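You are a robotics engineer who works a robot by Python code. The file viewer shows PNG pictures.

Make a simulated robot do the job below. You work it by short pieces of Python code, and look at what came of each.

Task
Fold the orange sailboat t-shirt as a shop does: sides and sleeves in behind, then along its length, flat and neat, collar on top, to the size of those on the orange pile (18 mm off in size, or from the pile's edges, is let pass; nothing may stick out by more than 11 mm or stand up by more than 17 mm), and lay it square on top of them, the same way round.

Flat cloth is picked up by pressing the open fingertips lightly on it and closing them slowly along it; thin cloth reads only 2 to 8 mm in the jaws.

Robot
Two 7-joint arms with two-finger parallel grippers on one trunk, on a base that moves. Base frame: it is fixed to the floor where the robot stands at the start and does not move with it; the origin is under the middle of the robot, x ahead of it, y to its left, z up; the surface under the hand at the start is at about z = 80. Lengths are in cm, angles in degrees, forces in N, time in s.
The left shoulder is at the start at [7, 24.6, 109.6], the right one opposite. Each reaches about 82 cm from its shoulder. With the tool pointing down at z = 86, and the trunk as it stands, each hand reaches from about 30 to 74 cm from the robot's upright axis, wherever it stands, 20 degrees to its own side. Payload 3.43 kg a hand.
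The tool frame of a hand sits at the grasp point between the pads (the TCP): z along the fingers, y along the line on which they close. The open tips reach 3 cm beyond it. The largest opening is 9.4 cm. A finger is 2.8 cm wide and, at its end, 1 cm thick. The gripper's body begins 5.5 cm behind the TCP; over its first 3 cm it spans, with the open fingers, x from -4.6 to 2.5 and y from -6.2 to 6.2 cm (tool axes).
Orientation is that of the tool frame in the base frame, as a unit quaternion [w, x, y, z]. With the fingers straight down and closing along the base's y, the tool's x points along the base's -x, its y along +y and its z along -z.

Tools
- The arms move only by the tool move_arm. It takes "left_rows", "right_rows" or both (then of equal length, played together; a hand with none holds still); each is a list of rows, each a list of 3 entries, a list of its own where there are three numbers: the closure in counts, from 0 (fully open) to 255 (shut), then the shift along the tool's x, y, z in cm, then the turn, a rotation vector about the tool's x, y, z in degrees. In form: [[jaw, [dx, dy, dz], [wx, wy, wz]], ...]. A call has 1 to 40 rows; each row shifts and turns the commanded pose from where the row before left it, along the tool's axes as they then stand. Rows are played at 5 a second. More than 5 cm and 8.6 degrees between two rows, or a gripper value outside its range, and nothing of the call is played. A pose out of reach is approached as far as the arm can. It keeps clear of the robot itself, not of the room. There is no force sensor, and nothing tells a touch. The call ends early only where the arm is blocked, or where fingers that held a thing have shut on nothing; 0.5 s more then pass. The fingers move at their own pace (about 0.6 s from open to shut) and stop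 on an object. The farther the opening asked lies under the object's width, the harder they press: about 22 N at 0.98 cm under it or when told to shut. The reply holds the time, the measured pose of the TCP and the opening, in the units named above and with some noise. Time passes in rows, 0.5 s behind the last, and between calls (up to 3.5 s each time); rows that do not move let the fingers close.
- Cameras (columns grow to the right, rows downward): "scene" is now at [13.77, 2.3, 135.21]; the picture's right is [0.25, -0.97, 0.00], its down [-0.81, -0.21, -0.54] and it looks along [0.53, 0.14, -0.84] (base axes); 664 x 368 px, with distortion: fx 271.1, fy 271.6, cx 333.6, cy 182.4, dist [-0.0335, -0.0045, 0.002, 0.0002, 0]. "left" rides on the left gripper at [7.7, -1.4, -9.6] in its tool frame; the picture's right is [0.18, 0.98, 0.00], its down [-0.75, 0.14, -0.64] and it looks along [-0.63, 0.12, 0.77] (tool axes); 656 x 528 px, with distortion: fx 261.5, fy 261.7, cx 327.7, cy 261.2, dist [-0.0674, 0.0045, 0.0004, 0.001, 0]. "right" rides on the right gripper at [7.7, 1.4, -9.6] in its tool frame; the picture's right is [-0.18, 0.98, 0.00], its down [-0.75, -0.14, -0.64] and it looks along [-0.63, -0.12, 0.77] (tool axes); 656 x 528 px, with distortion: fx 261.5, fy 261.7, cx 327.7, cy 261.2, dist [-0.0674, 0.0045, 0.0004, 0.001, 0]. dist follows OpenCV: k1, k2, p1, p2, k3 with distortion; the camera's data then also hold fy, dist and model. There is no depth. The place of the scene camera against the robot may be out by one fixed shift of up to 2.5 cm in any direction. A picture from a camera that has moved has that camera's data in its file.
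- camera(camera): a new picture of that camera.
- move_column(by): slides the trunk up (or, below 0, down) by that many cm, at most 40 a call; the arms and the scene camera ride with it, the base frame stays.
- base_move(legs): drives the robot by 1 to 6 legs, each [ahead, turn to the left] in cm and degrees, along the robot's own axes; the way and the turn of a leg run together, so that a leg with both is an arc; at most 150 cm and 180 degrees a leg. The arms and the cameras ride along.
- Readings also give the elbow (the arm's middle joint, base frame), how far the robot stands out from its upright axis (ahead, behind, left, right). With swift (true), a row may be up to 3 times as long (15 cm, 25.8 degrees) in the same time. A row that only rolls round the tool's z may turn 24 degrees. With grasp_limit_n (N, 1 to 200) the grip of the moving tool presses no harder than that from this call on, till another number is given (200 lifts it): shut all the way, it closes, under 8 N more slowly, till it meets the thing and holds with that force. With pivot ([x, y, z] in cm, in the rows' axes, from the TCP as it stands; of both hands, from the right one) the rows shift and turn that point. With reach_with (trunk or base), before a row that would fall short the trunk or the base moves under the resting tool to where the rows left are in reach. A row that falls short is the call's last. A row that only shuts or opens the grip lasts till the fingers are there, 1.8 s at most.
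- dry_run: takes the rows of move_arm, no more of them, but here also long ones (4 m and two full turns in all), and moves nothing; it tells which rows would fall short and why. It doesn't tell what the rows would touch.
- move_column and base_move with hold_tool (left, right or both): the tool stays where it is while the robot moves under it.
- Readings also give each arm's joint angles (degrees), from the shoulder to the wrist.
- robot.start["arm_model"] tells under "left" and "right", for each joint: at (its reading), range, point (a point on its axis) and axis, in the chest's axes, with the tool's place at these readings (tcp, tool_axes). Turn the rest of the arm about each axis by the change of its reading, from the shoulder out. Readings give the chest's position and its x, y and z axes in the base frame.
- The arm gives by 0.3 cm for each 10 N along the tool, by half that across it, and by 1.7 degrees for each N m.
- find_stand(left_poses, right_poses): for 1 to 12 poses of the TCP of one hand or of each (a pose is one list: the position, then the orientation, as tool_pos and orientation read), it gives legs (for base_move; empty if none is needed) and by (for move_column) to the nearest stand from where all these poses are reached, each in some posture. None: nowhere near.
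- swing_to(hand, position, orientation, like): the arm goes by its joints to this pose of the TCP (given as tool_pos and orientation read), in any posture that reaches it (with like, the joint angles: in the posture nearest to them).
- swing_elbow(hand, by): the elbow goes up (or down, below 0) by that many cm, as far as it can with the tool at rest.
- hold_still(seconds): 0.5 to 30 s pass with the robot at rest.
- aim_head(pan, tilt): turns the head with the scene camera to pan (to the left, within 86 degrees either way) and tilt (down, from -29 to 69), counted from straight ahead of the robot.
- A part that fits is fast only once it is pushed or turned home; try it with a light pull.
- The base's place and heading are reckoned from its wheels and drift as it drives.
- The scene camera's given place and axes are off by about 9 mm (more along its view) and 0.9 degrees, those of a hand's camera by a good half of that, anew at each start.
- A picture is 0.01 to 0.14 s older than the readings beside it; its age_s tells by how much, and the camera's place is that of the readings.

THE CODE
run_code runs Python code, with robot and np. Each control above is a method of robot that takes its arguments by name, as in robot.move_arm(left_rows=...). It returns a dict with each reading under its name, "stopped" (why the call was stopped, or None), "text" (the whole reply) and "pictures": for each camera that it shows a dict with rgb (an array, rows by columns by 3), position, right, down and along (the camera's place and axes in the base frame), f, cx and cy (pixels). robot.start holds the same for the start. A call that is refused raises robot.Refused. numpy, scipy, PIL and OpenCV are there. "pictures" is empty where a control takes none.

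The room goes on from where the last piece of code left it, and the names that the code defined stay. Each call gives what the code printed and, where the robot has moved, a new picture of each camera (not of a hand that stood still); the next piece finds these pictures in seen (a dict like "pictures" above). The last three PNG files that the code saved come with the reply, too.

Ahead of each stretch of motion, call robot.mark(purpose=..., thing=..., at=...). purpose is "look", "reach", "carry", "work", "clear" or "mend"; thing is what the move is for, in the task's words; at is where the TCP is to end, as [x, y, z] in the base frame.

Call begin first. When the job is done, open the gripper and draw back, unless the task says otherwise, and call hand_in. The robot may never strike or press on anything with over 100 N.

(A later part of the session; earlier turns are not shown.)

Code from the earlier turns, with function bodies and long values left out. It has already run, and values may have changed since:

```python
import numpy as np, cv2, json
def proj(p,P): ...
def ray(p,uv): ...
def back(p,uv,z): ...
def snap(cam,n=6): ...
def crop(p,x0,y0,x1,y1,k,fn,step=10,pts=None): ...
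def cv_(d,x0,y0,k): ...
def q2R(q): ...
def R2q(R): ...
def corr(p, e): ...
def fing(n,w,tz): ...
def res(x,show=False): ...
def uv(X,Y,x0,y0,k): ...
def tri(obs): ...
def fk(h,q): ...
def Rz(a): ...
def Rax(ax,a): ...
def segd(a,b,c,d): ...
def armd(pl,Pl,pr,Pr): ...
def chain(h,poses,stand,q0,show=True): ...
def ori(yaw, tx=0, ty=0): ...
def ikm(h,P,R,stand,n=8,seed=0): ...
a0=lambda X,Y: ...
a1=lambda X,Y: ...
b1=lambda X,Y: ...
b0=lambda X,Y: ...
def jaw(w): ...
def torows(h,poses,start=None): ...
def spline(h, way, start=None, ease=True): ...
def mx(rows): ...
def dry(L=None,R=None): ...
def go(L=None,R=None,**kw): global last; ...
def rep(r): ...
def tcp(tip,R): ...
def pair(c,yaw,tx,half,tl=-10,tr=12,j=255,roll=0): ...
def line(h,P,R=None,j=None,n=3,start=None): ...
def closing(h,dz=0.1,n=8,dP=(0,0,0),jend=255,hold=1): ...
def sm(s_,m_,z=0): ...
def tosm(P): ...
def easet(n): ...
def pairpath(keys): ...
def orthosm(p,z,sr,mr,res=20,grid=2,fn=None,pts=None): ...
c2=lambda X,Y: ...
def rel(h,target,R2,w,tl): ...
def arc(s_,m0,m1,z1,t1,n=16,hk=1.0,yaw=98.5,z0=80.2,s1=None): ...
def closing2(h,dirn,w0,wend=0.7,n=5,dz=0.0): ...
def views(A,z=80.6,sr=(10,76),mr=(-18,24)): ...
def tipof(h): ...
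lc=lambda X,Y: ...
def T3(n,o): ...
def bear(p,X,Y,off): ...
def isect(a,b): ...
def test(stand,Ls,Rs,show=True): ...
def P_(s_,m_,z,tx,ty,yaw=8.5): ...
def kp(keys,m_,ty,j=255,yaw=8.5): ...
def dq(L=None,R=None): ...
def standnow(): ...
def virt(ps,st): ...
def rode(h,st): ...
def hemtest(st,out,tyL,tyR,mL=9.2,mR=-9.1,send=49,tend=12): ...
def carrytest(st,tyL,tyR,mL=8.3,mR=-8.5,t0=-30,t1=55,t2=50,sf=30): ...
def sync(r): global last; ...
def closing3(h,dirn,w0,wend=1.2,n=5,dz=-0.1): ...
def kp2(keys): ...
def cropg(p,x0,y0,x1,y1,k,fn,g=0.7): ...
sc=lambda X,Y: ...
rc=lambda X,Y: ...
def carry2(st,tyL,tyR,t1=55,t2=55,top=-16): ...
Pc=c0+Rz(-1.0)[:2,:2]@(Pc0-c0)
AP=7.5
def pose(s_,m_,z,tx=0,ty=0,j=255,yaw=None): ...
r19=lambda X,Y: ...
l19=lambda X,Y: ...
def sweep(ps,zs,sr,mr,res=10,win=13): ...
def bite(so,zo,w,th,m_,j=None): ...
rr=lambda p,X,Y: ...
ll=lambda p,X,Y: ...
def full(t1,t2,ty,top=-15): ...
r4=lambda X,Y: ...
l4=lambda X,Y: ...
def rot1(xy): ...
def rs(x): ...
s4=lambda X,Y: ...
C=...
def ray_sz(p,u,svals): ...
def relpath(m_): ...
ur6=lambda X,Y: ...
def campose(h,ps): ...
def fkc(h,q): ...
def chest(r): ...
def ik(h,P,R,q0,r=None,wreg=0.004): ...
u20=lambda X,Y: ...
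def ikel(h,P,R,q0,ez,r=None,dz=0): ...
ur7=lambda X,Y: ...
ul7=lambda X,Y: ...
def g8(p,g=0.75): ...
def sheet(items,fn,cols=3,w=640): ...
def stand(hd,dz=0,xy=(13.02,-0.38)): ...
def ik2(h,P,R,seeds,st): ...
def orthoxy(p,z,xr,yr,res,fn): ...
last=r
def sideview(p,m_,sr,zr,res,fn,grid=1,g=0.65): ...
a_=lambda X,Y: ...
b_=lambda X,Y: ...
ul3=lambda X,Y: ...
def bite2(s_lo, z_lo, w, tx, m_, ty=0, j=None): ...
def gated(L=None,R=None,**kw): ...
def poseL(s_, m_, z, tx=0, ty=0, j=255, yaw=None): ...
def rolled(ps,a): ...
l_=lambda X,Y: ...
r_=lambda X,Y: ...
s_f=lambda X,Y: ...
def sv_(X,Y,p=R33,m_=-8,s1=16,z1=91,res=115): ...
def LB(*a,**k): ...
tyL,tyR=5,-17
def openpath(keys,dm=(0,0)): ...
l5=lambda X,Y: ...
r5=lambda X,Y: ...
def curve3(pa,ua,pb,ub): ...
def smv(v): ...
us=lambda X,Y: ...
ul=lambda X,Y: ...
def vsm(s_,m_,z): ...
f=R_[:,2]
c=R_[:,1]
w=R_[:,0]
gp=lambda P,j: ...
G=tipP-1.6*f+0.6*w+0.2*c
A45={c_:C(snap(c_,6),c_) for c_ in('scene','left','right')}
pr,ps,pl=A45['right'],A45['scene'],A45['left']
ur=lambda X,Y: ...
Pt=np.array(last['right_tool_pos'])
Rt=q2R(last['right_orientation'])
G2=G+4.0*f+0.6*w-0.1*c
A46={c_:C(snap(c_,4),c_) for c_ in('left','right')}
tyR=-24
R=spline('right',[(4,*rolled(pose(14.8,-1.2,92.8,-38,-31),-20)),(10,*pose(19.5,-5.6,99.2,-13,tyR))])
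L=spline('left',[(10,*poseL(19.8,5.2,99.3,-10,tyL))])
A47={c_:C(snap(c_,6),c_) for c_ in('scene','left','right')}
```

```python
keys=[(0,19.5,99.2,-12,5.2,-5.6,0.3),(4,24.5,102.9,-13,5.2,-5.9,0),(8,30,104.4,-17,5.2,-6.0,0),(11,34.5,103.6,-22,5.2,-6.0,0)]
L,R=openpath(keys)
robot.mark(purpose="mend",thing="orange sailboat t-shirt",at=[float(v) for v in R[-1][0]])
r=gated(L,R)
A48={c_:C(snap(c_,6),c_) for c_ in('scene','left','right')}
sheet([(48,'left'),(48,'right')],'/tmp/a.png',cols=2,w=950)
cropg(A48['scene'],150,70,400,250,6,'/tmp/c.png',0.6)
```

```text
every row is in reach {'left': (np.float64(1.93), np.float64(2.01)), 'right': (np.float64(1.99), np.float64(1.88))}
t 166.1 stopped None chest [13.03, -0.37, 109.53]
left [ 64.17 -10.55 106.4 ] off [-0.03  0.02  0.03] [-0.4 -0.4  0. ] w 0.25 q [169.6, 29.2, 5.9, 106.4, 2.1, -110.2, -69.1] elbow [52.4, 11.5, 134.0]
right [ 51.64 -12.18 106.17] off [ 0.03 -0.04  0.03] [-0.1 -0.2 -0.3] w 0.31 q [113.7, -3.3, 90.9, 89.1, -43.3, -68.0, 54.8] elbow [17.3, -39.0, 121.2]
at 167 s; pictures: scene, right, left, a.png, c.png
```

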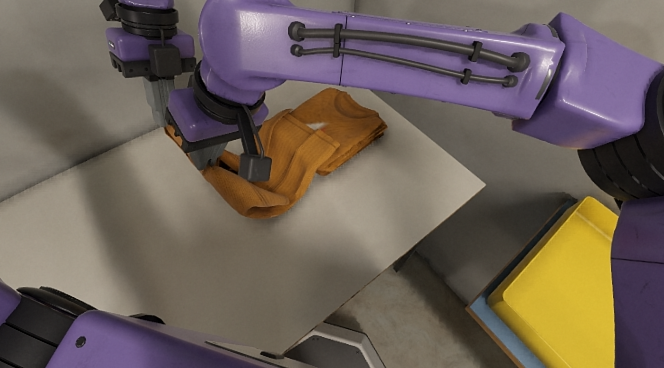

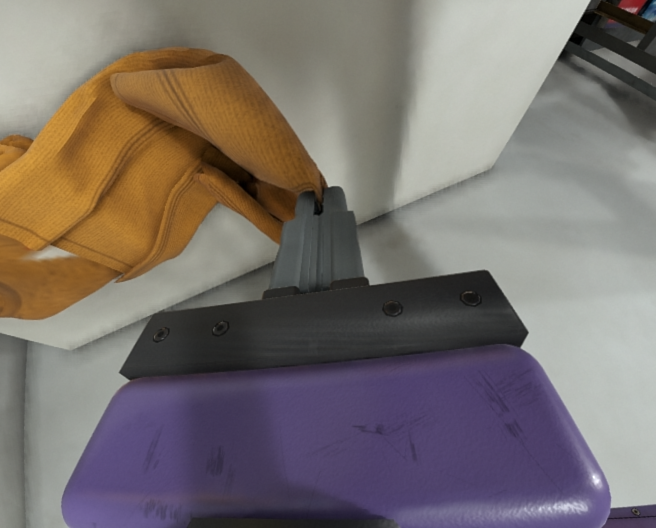

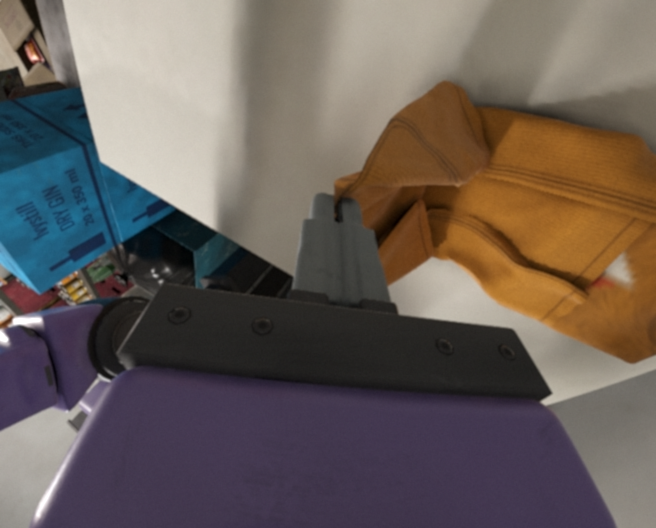

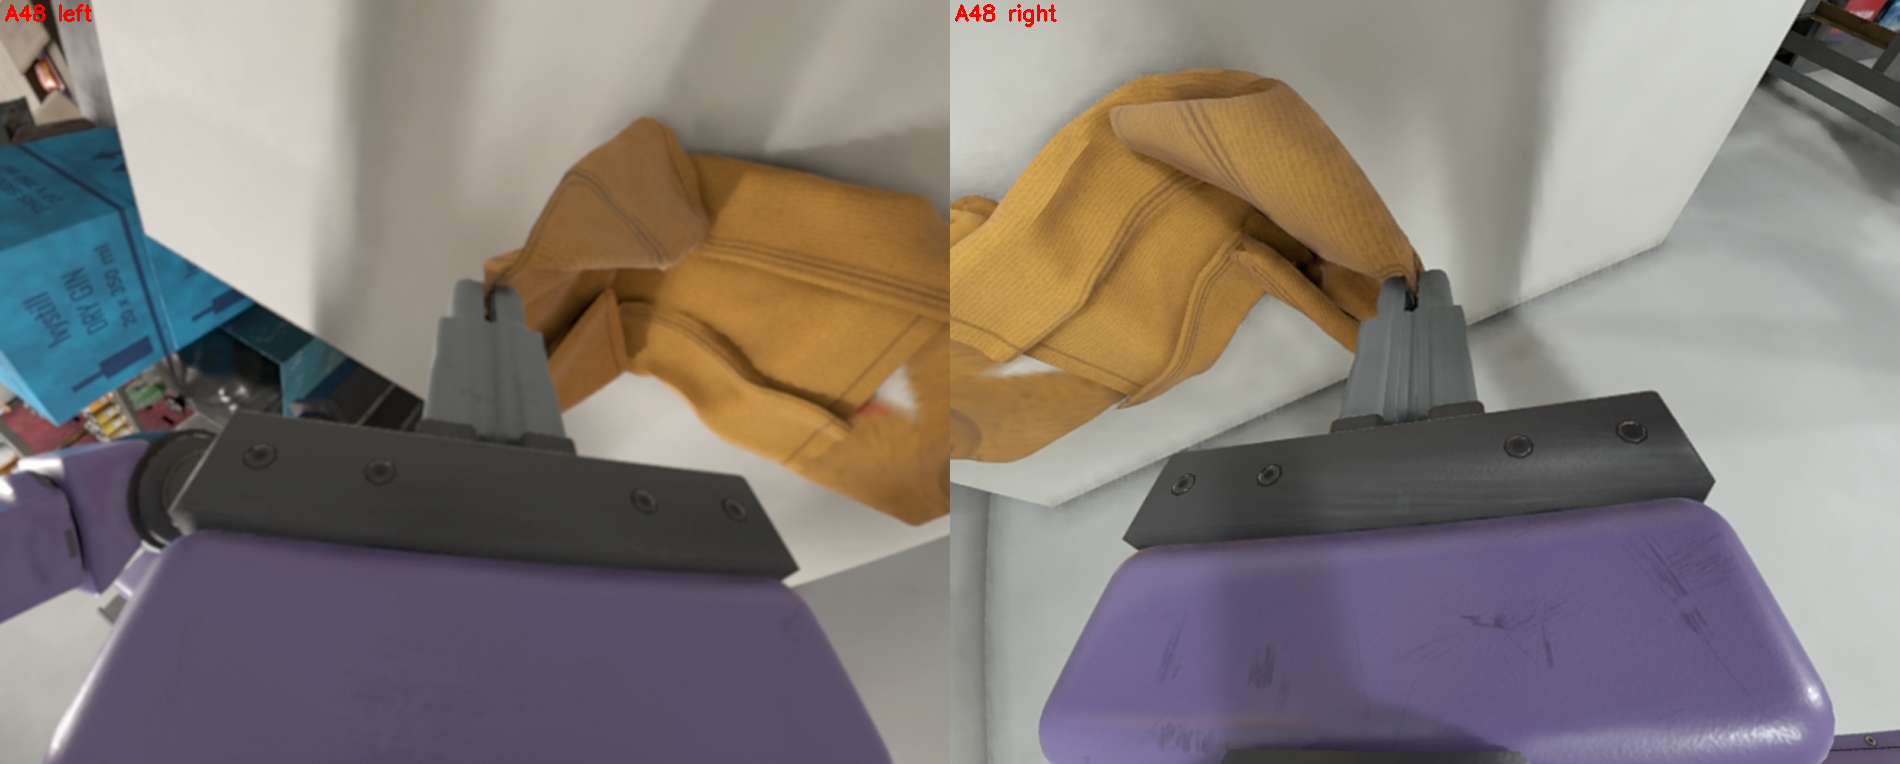

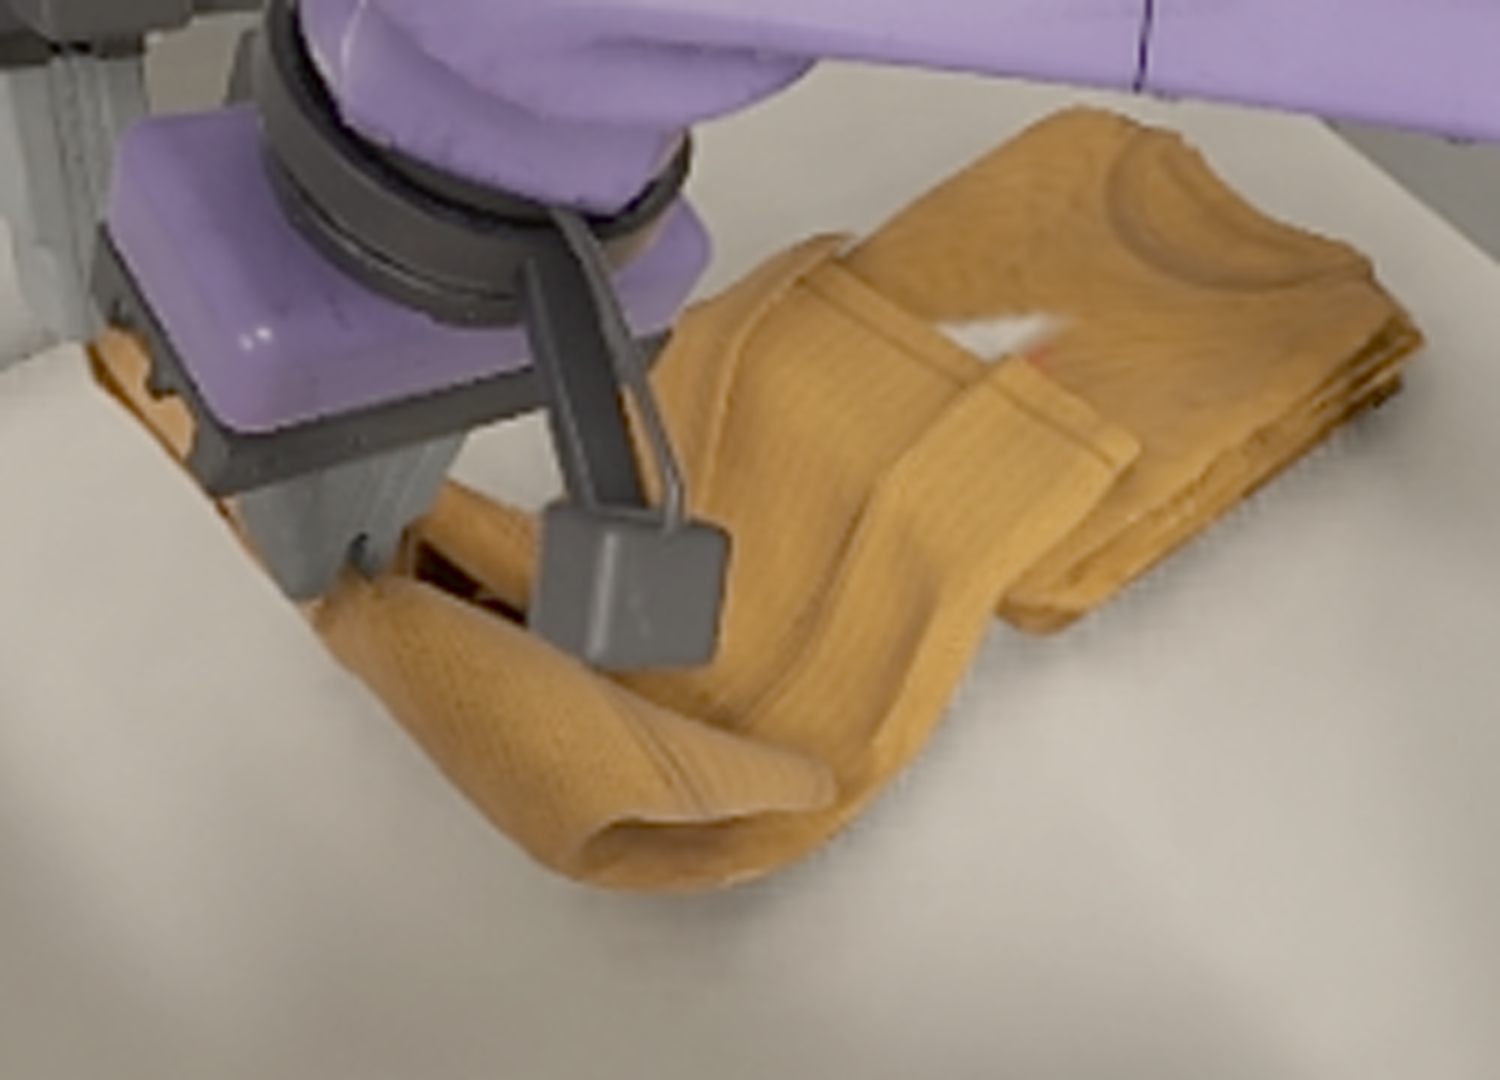

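```python
keys=[(0,34.5,103.6,-22,5.2,-6.0,0),(4,41,99.6,-30,5.2,-6.0,0),(8,47,92.3,-38,5.2,-6.0,0),(12,50.6,85.6,-44,5.2,-6.0,0),(15,52,82.0,-46,5.2,-6.0,0)]
L,R=openpath(keys)
for h,W in(('left',L),('right',R)):
    P,R0,_=W[-1]; print(h,'body',min((P+R0@np.array([x,y,-5.5]))[2] for x in(-4.6,2.5) for y in(-6.2,6.2)),'cam',(P+R0@np.array([7.7,1.4 if h=='right' else -1.4,-9.6]))[2])
robot.mark(purpose="mend",thing="orange sailboat t-shirt",at=[float(v) for v in R[-1][0]])
r=gated(L,R)
A49={c_:C(snap(c_,6),c_) for c_ in('scene','left','right')}
sheet([(49,'left'),(49,'right')],'/tmp/a.png',cols=2,w=950)
cropg(A49['scene'],100,70,400,330,5,'/tmp/c.png',0.6)
```

```text
left body 83.27086195022588 cam 91.26027984949567
right body 82.22785269473081 cam 88.8274797018221
every row is in reach {'left': (np.float64(3.08), np.float64(2.58)), 'right': (np.float64(3.08), np.float64(2.58))}
t 170.0 stopped None chest [13.02, -0.38, 109.54]
left [62.1   5.75 84.04] off [ 0.05 -0.01 -0.04] [-0.2 -0.3 -0. ] w 0.25 q [151.4, 78.9, 2.3, 123.0, -34.4, -136.3, -29.8] elbow [62.6, 22.0, 113.1]
right [49.59  4.28 84.07] off [0.14 0.   0.17] [-0.2 -0.3 -0.2] w 0.31 q [85.6, -20.1, 70.8, 88.0, -69.9, -26.5, 53.5] elbow [23.5, -34.0, 106.6]
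at 170 s; pictures: scene, right, left, a.png, c.png
```

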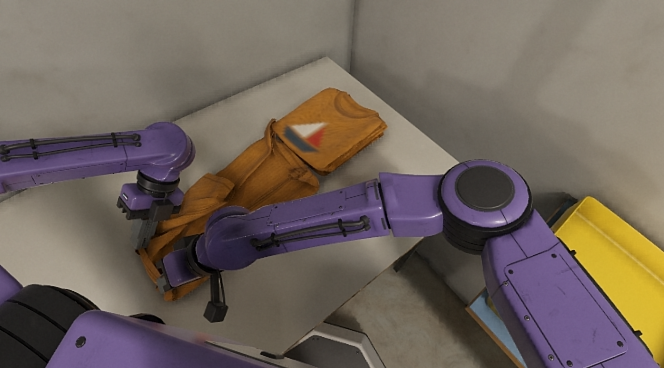

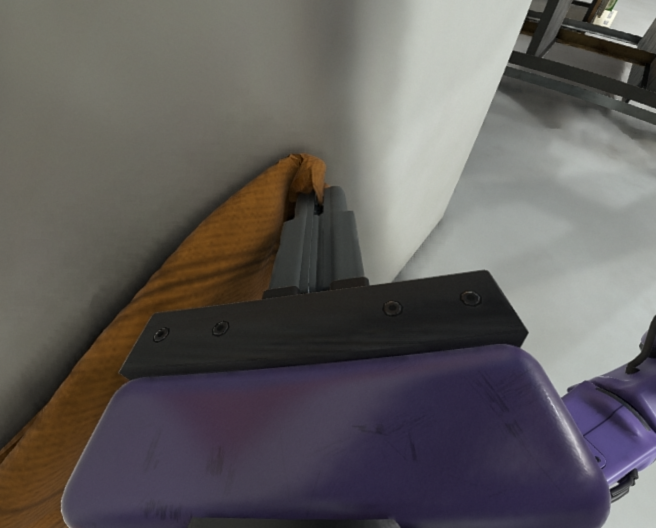

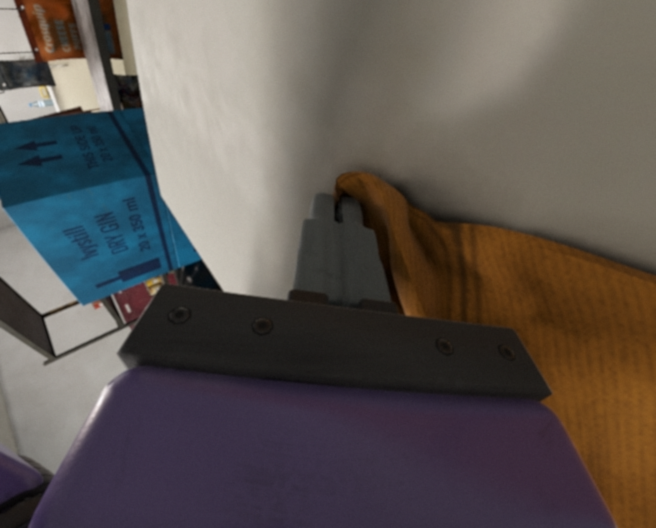

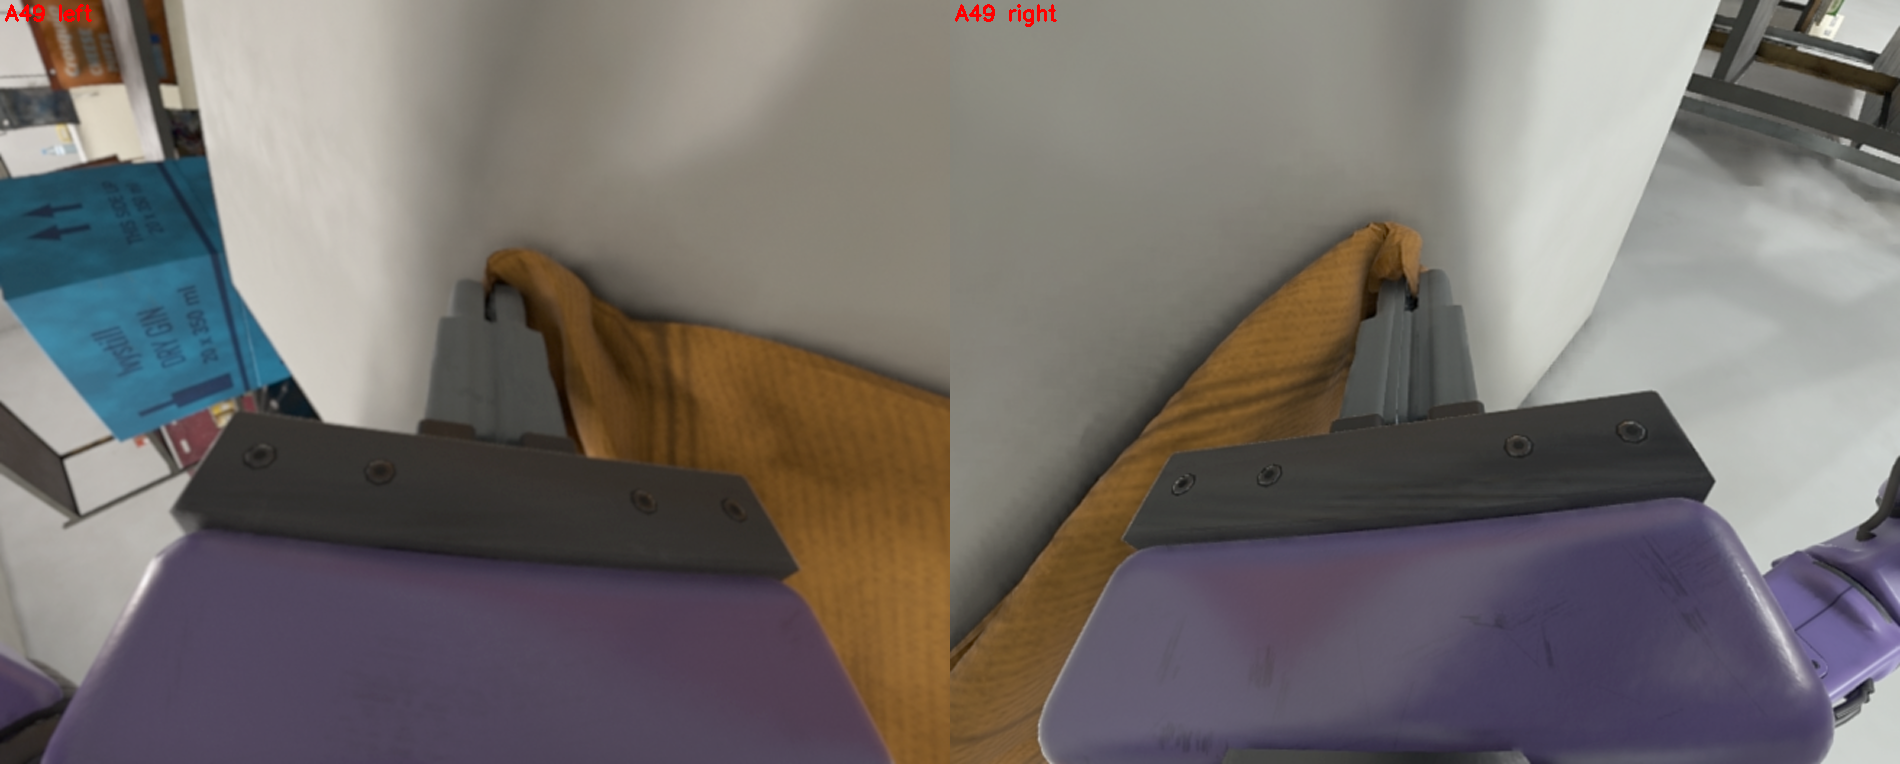

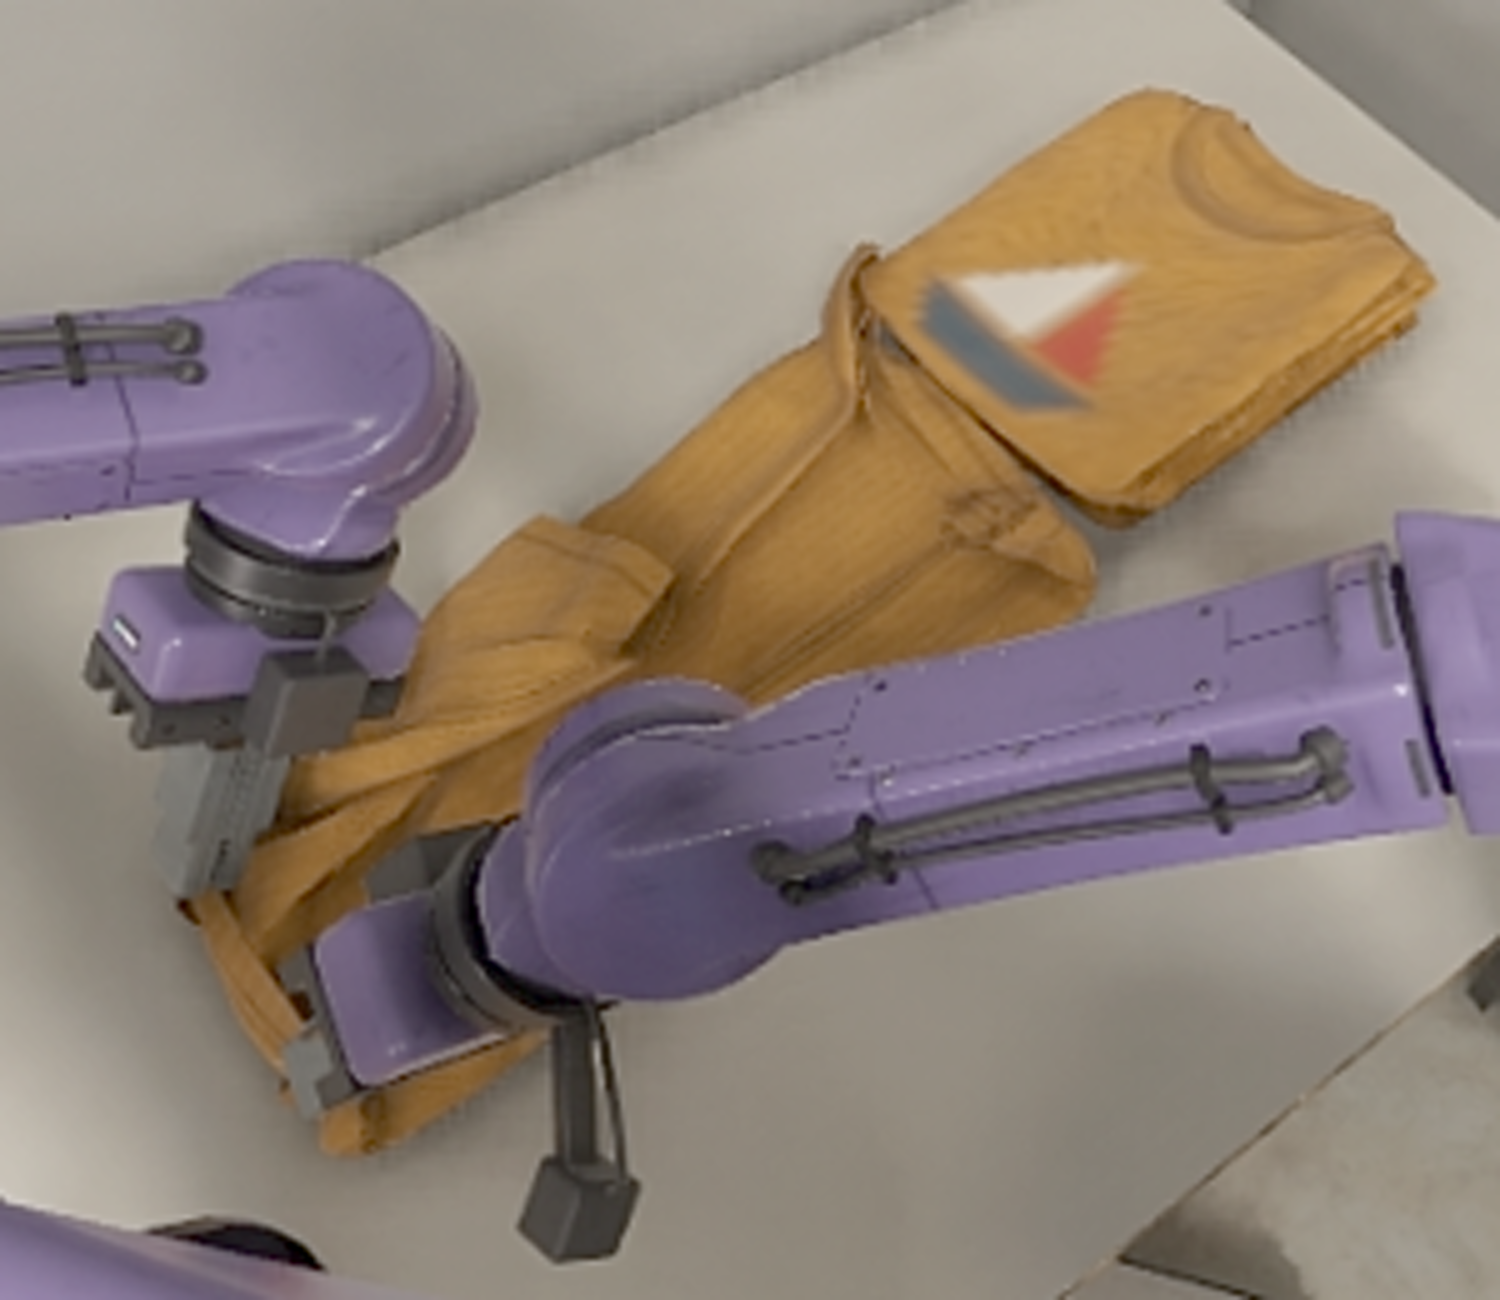

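```python
import linecache,re
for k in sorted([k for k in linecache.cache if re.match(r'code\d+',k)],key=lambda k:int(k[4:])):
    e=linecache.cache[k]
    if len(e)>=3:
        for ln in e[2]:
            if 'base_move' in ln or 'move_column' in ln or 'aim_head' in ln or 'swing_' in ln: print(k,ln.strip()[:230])
ps=A49['scene']
print('table edge',back(ps,[(485,185),(300,342),(328,57),(60,176)],80).round(1))
print(Pc,AP)
cropg(ps,215,95,345,215,10,'/tmp/a.png',0.6)
orthosm(ps,80.5,(5,65),(-20,20),res=26,fn='/tmp/b.png');
```

```text
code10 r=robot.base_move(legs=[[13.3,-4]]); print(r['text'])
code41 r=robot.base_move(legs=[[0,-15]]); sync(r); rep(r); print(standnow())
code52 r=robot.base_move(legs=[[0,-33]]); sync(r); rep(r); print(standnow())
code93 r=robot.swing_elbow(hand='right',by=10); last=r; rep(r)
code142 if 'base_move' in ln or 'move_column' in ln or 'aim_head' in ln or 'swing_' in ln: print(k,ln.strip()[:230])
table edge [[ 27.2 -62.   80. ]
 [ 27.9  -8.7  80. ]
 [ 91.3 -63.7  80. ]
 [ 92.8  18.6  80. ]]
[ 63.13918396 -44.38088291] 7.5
at 170 s; pictures: a.png, b.png
```

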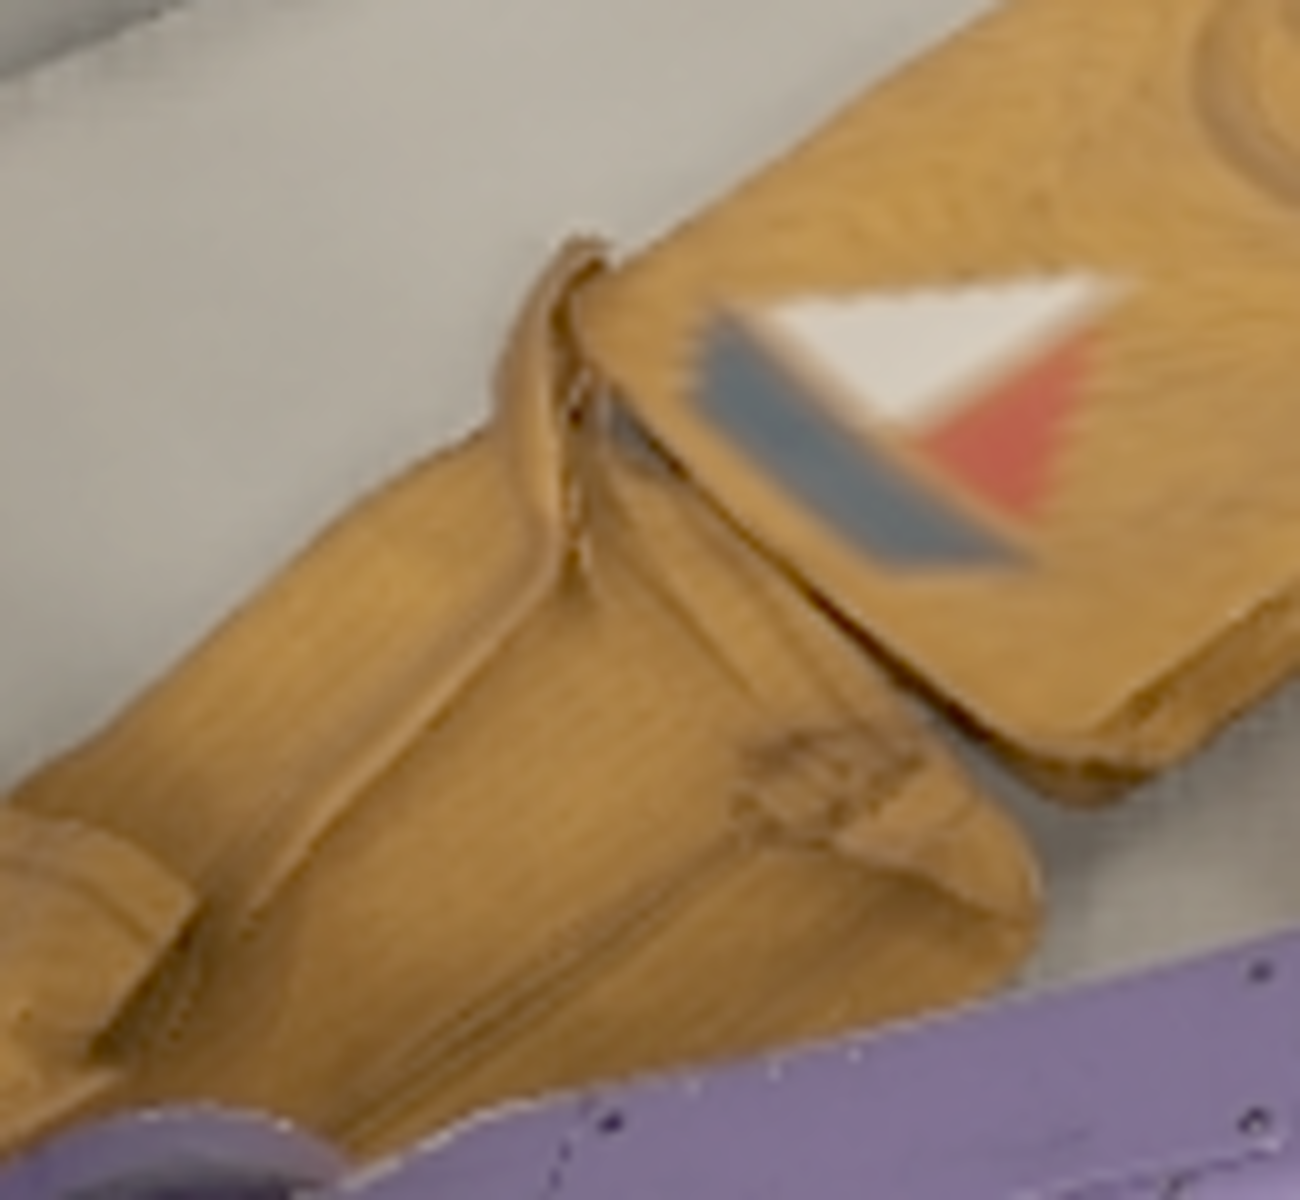

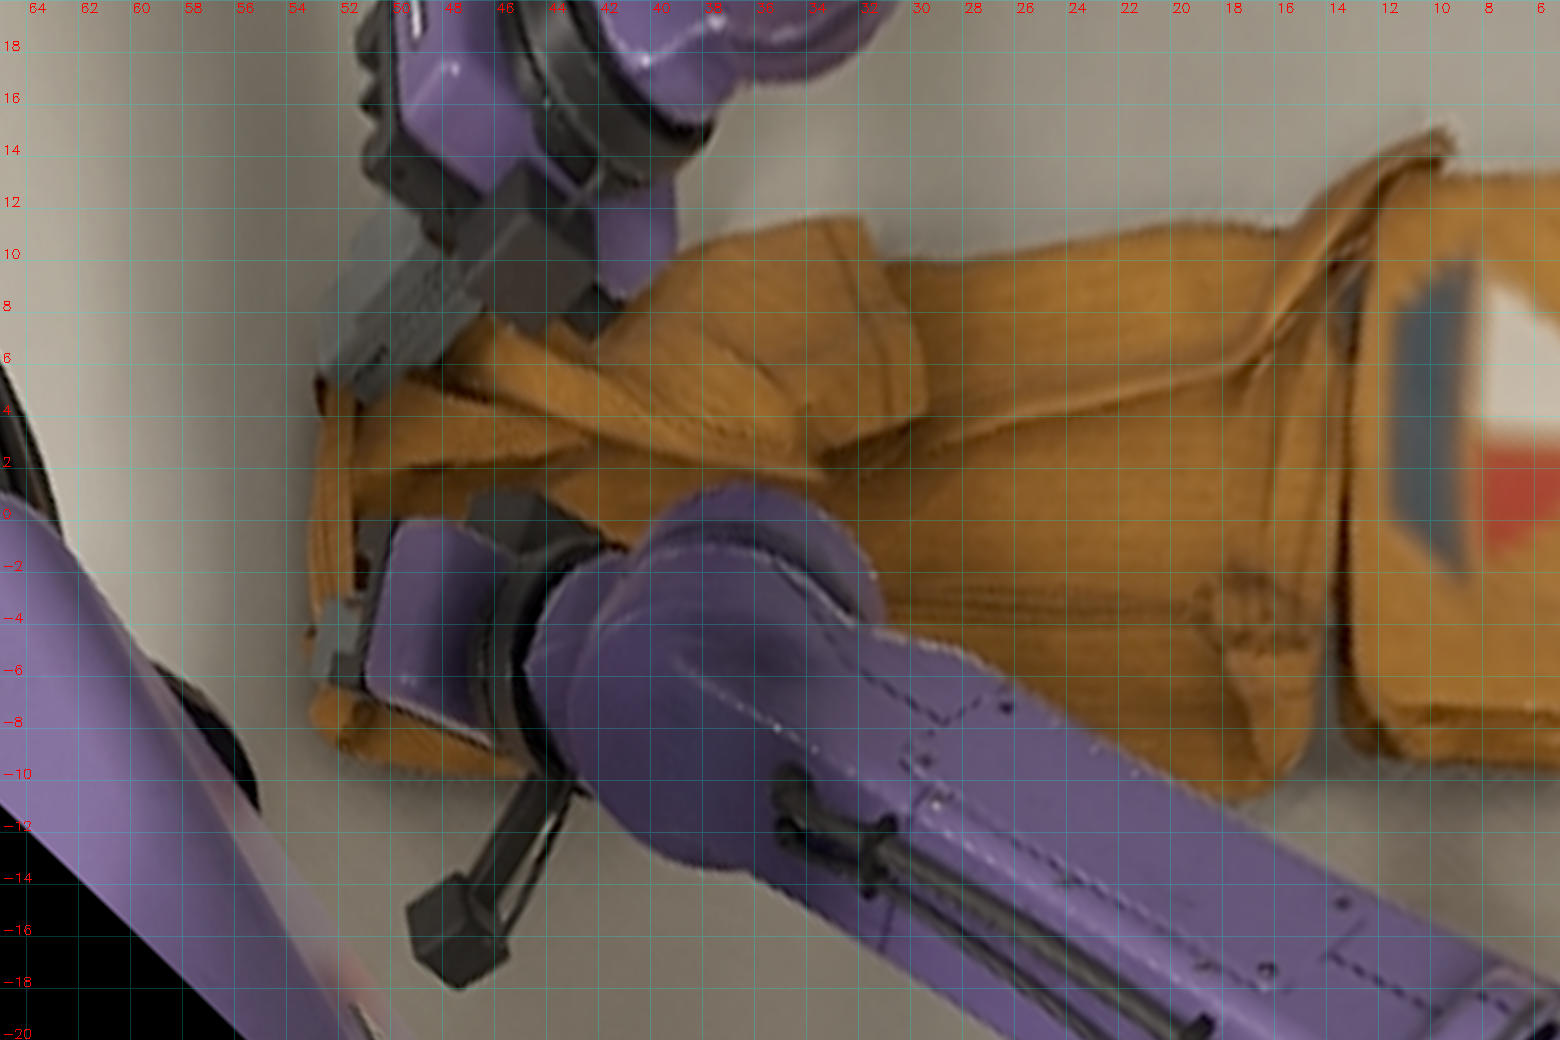

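```python
av=[i for i in range(0,50) if 'A%d'%i in globals() and isinstance(globals()['A%d'%i],dict) and 'scene' in globals()['A%d'%i]]
print(av)
sheet([(i,'scene') for i in av[:12]],'/tmp/a.png',cols=3,w=640)
sheet([(i,'scene') for i in av[12:24]],'/tmp/b.png',cols=3,w=640)
sheet([(i,'scene') for i in av[24:36]],'/tmp/c.png',cols=3,w=640)
```

```text
[0, 1, 2, 3, 4, 5, 6, 9, 10, 11, 12, 15, 16, 17, 18, 19, 20, 23, 24, 25, 26, 27, 28, 29, 30, 31, 32, 33, 34, 38, 39, 40, 41, 42, 43, 44, 45, 47, 48, 49]
at 170 s; pictures: a.png, b.png, c.png
```

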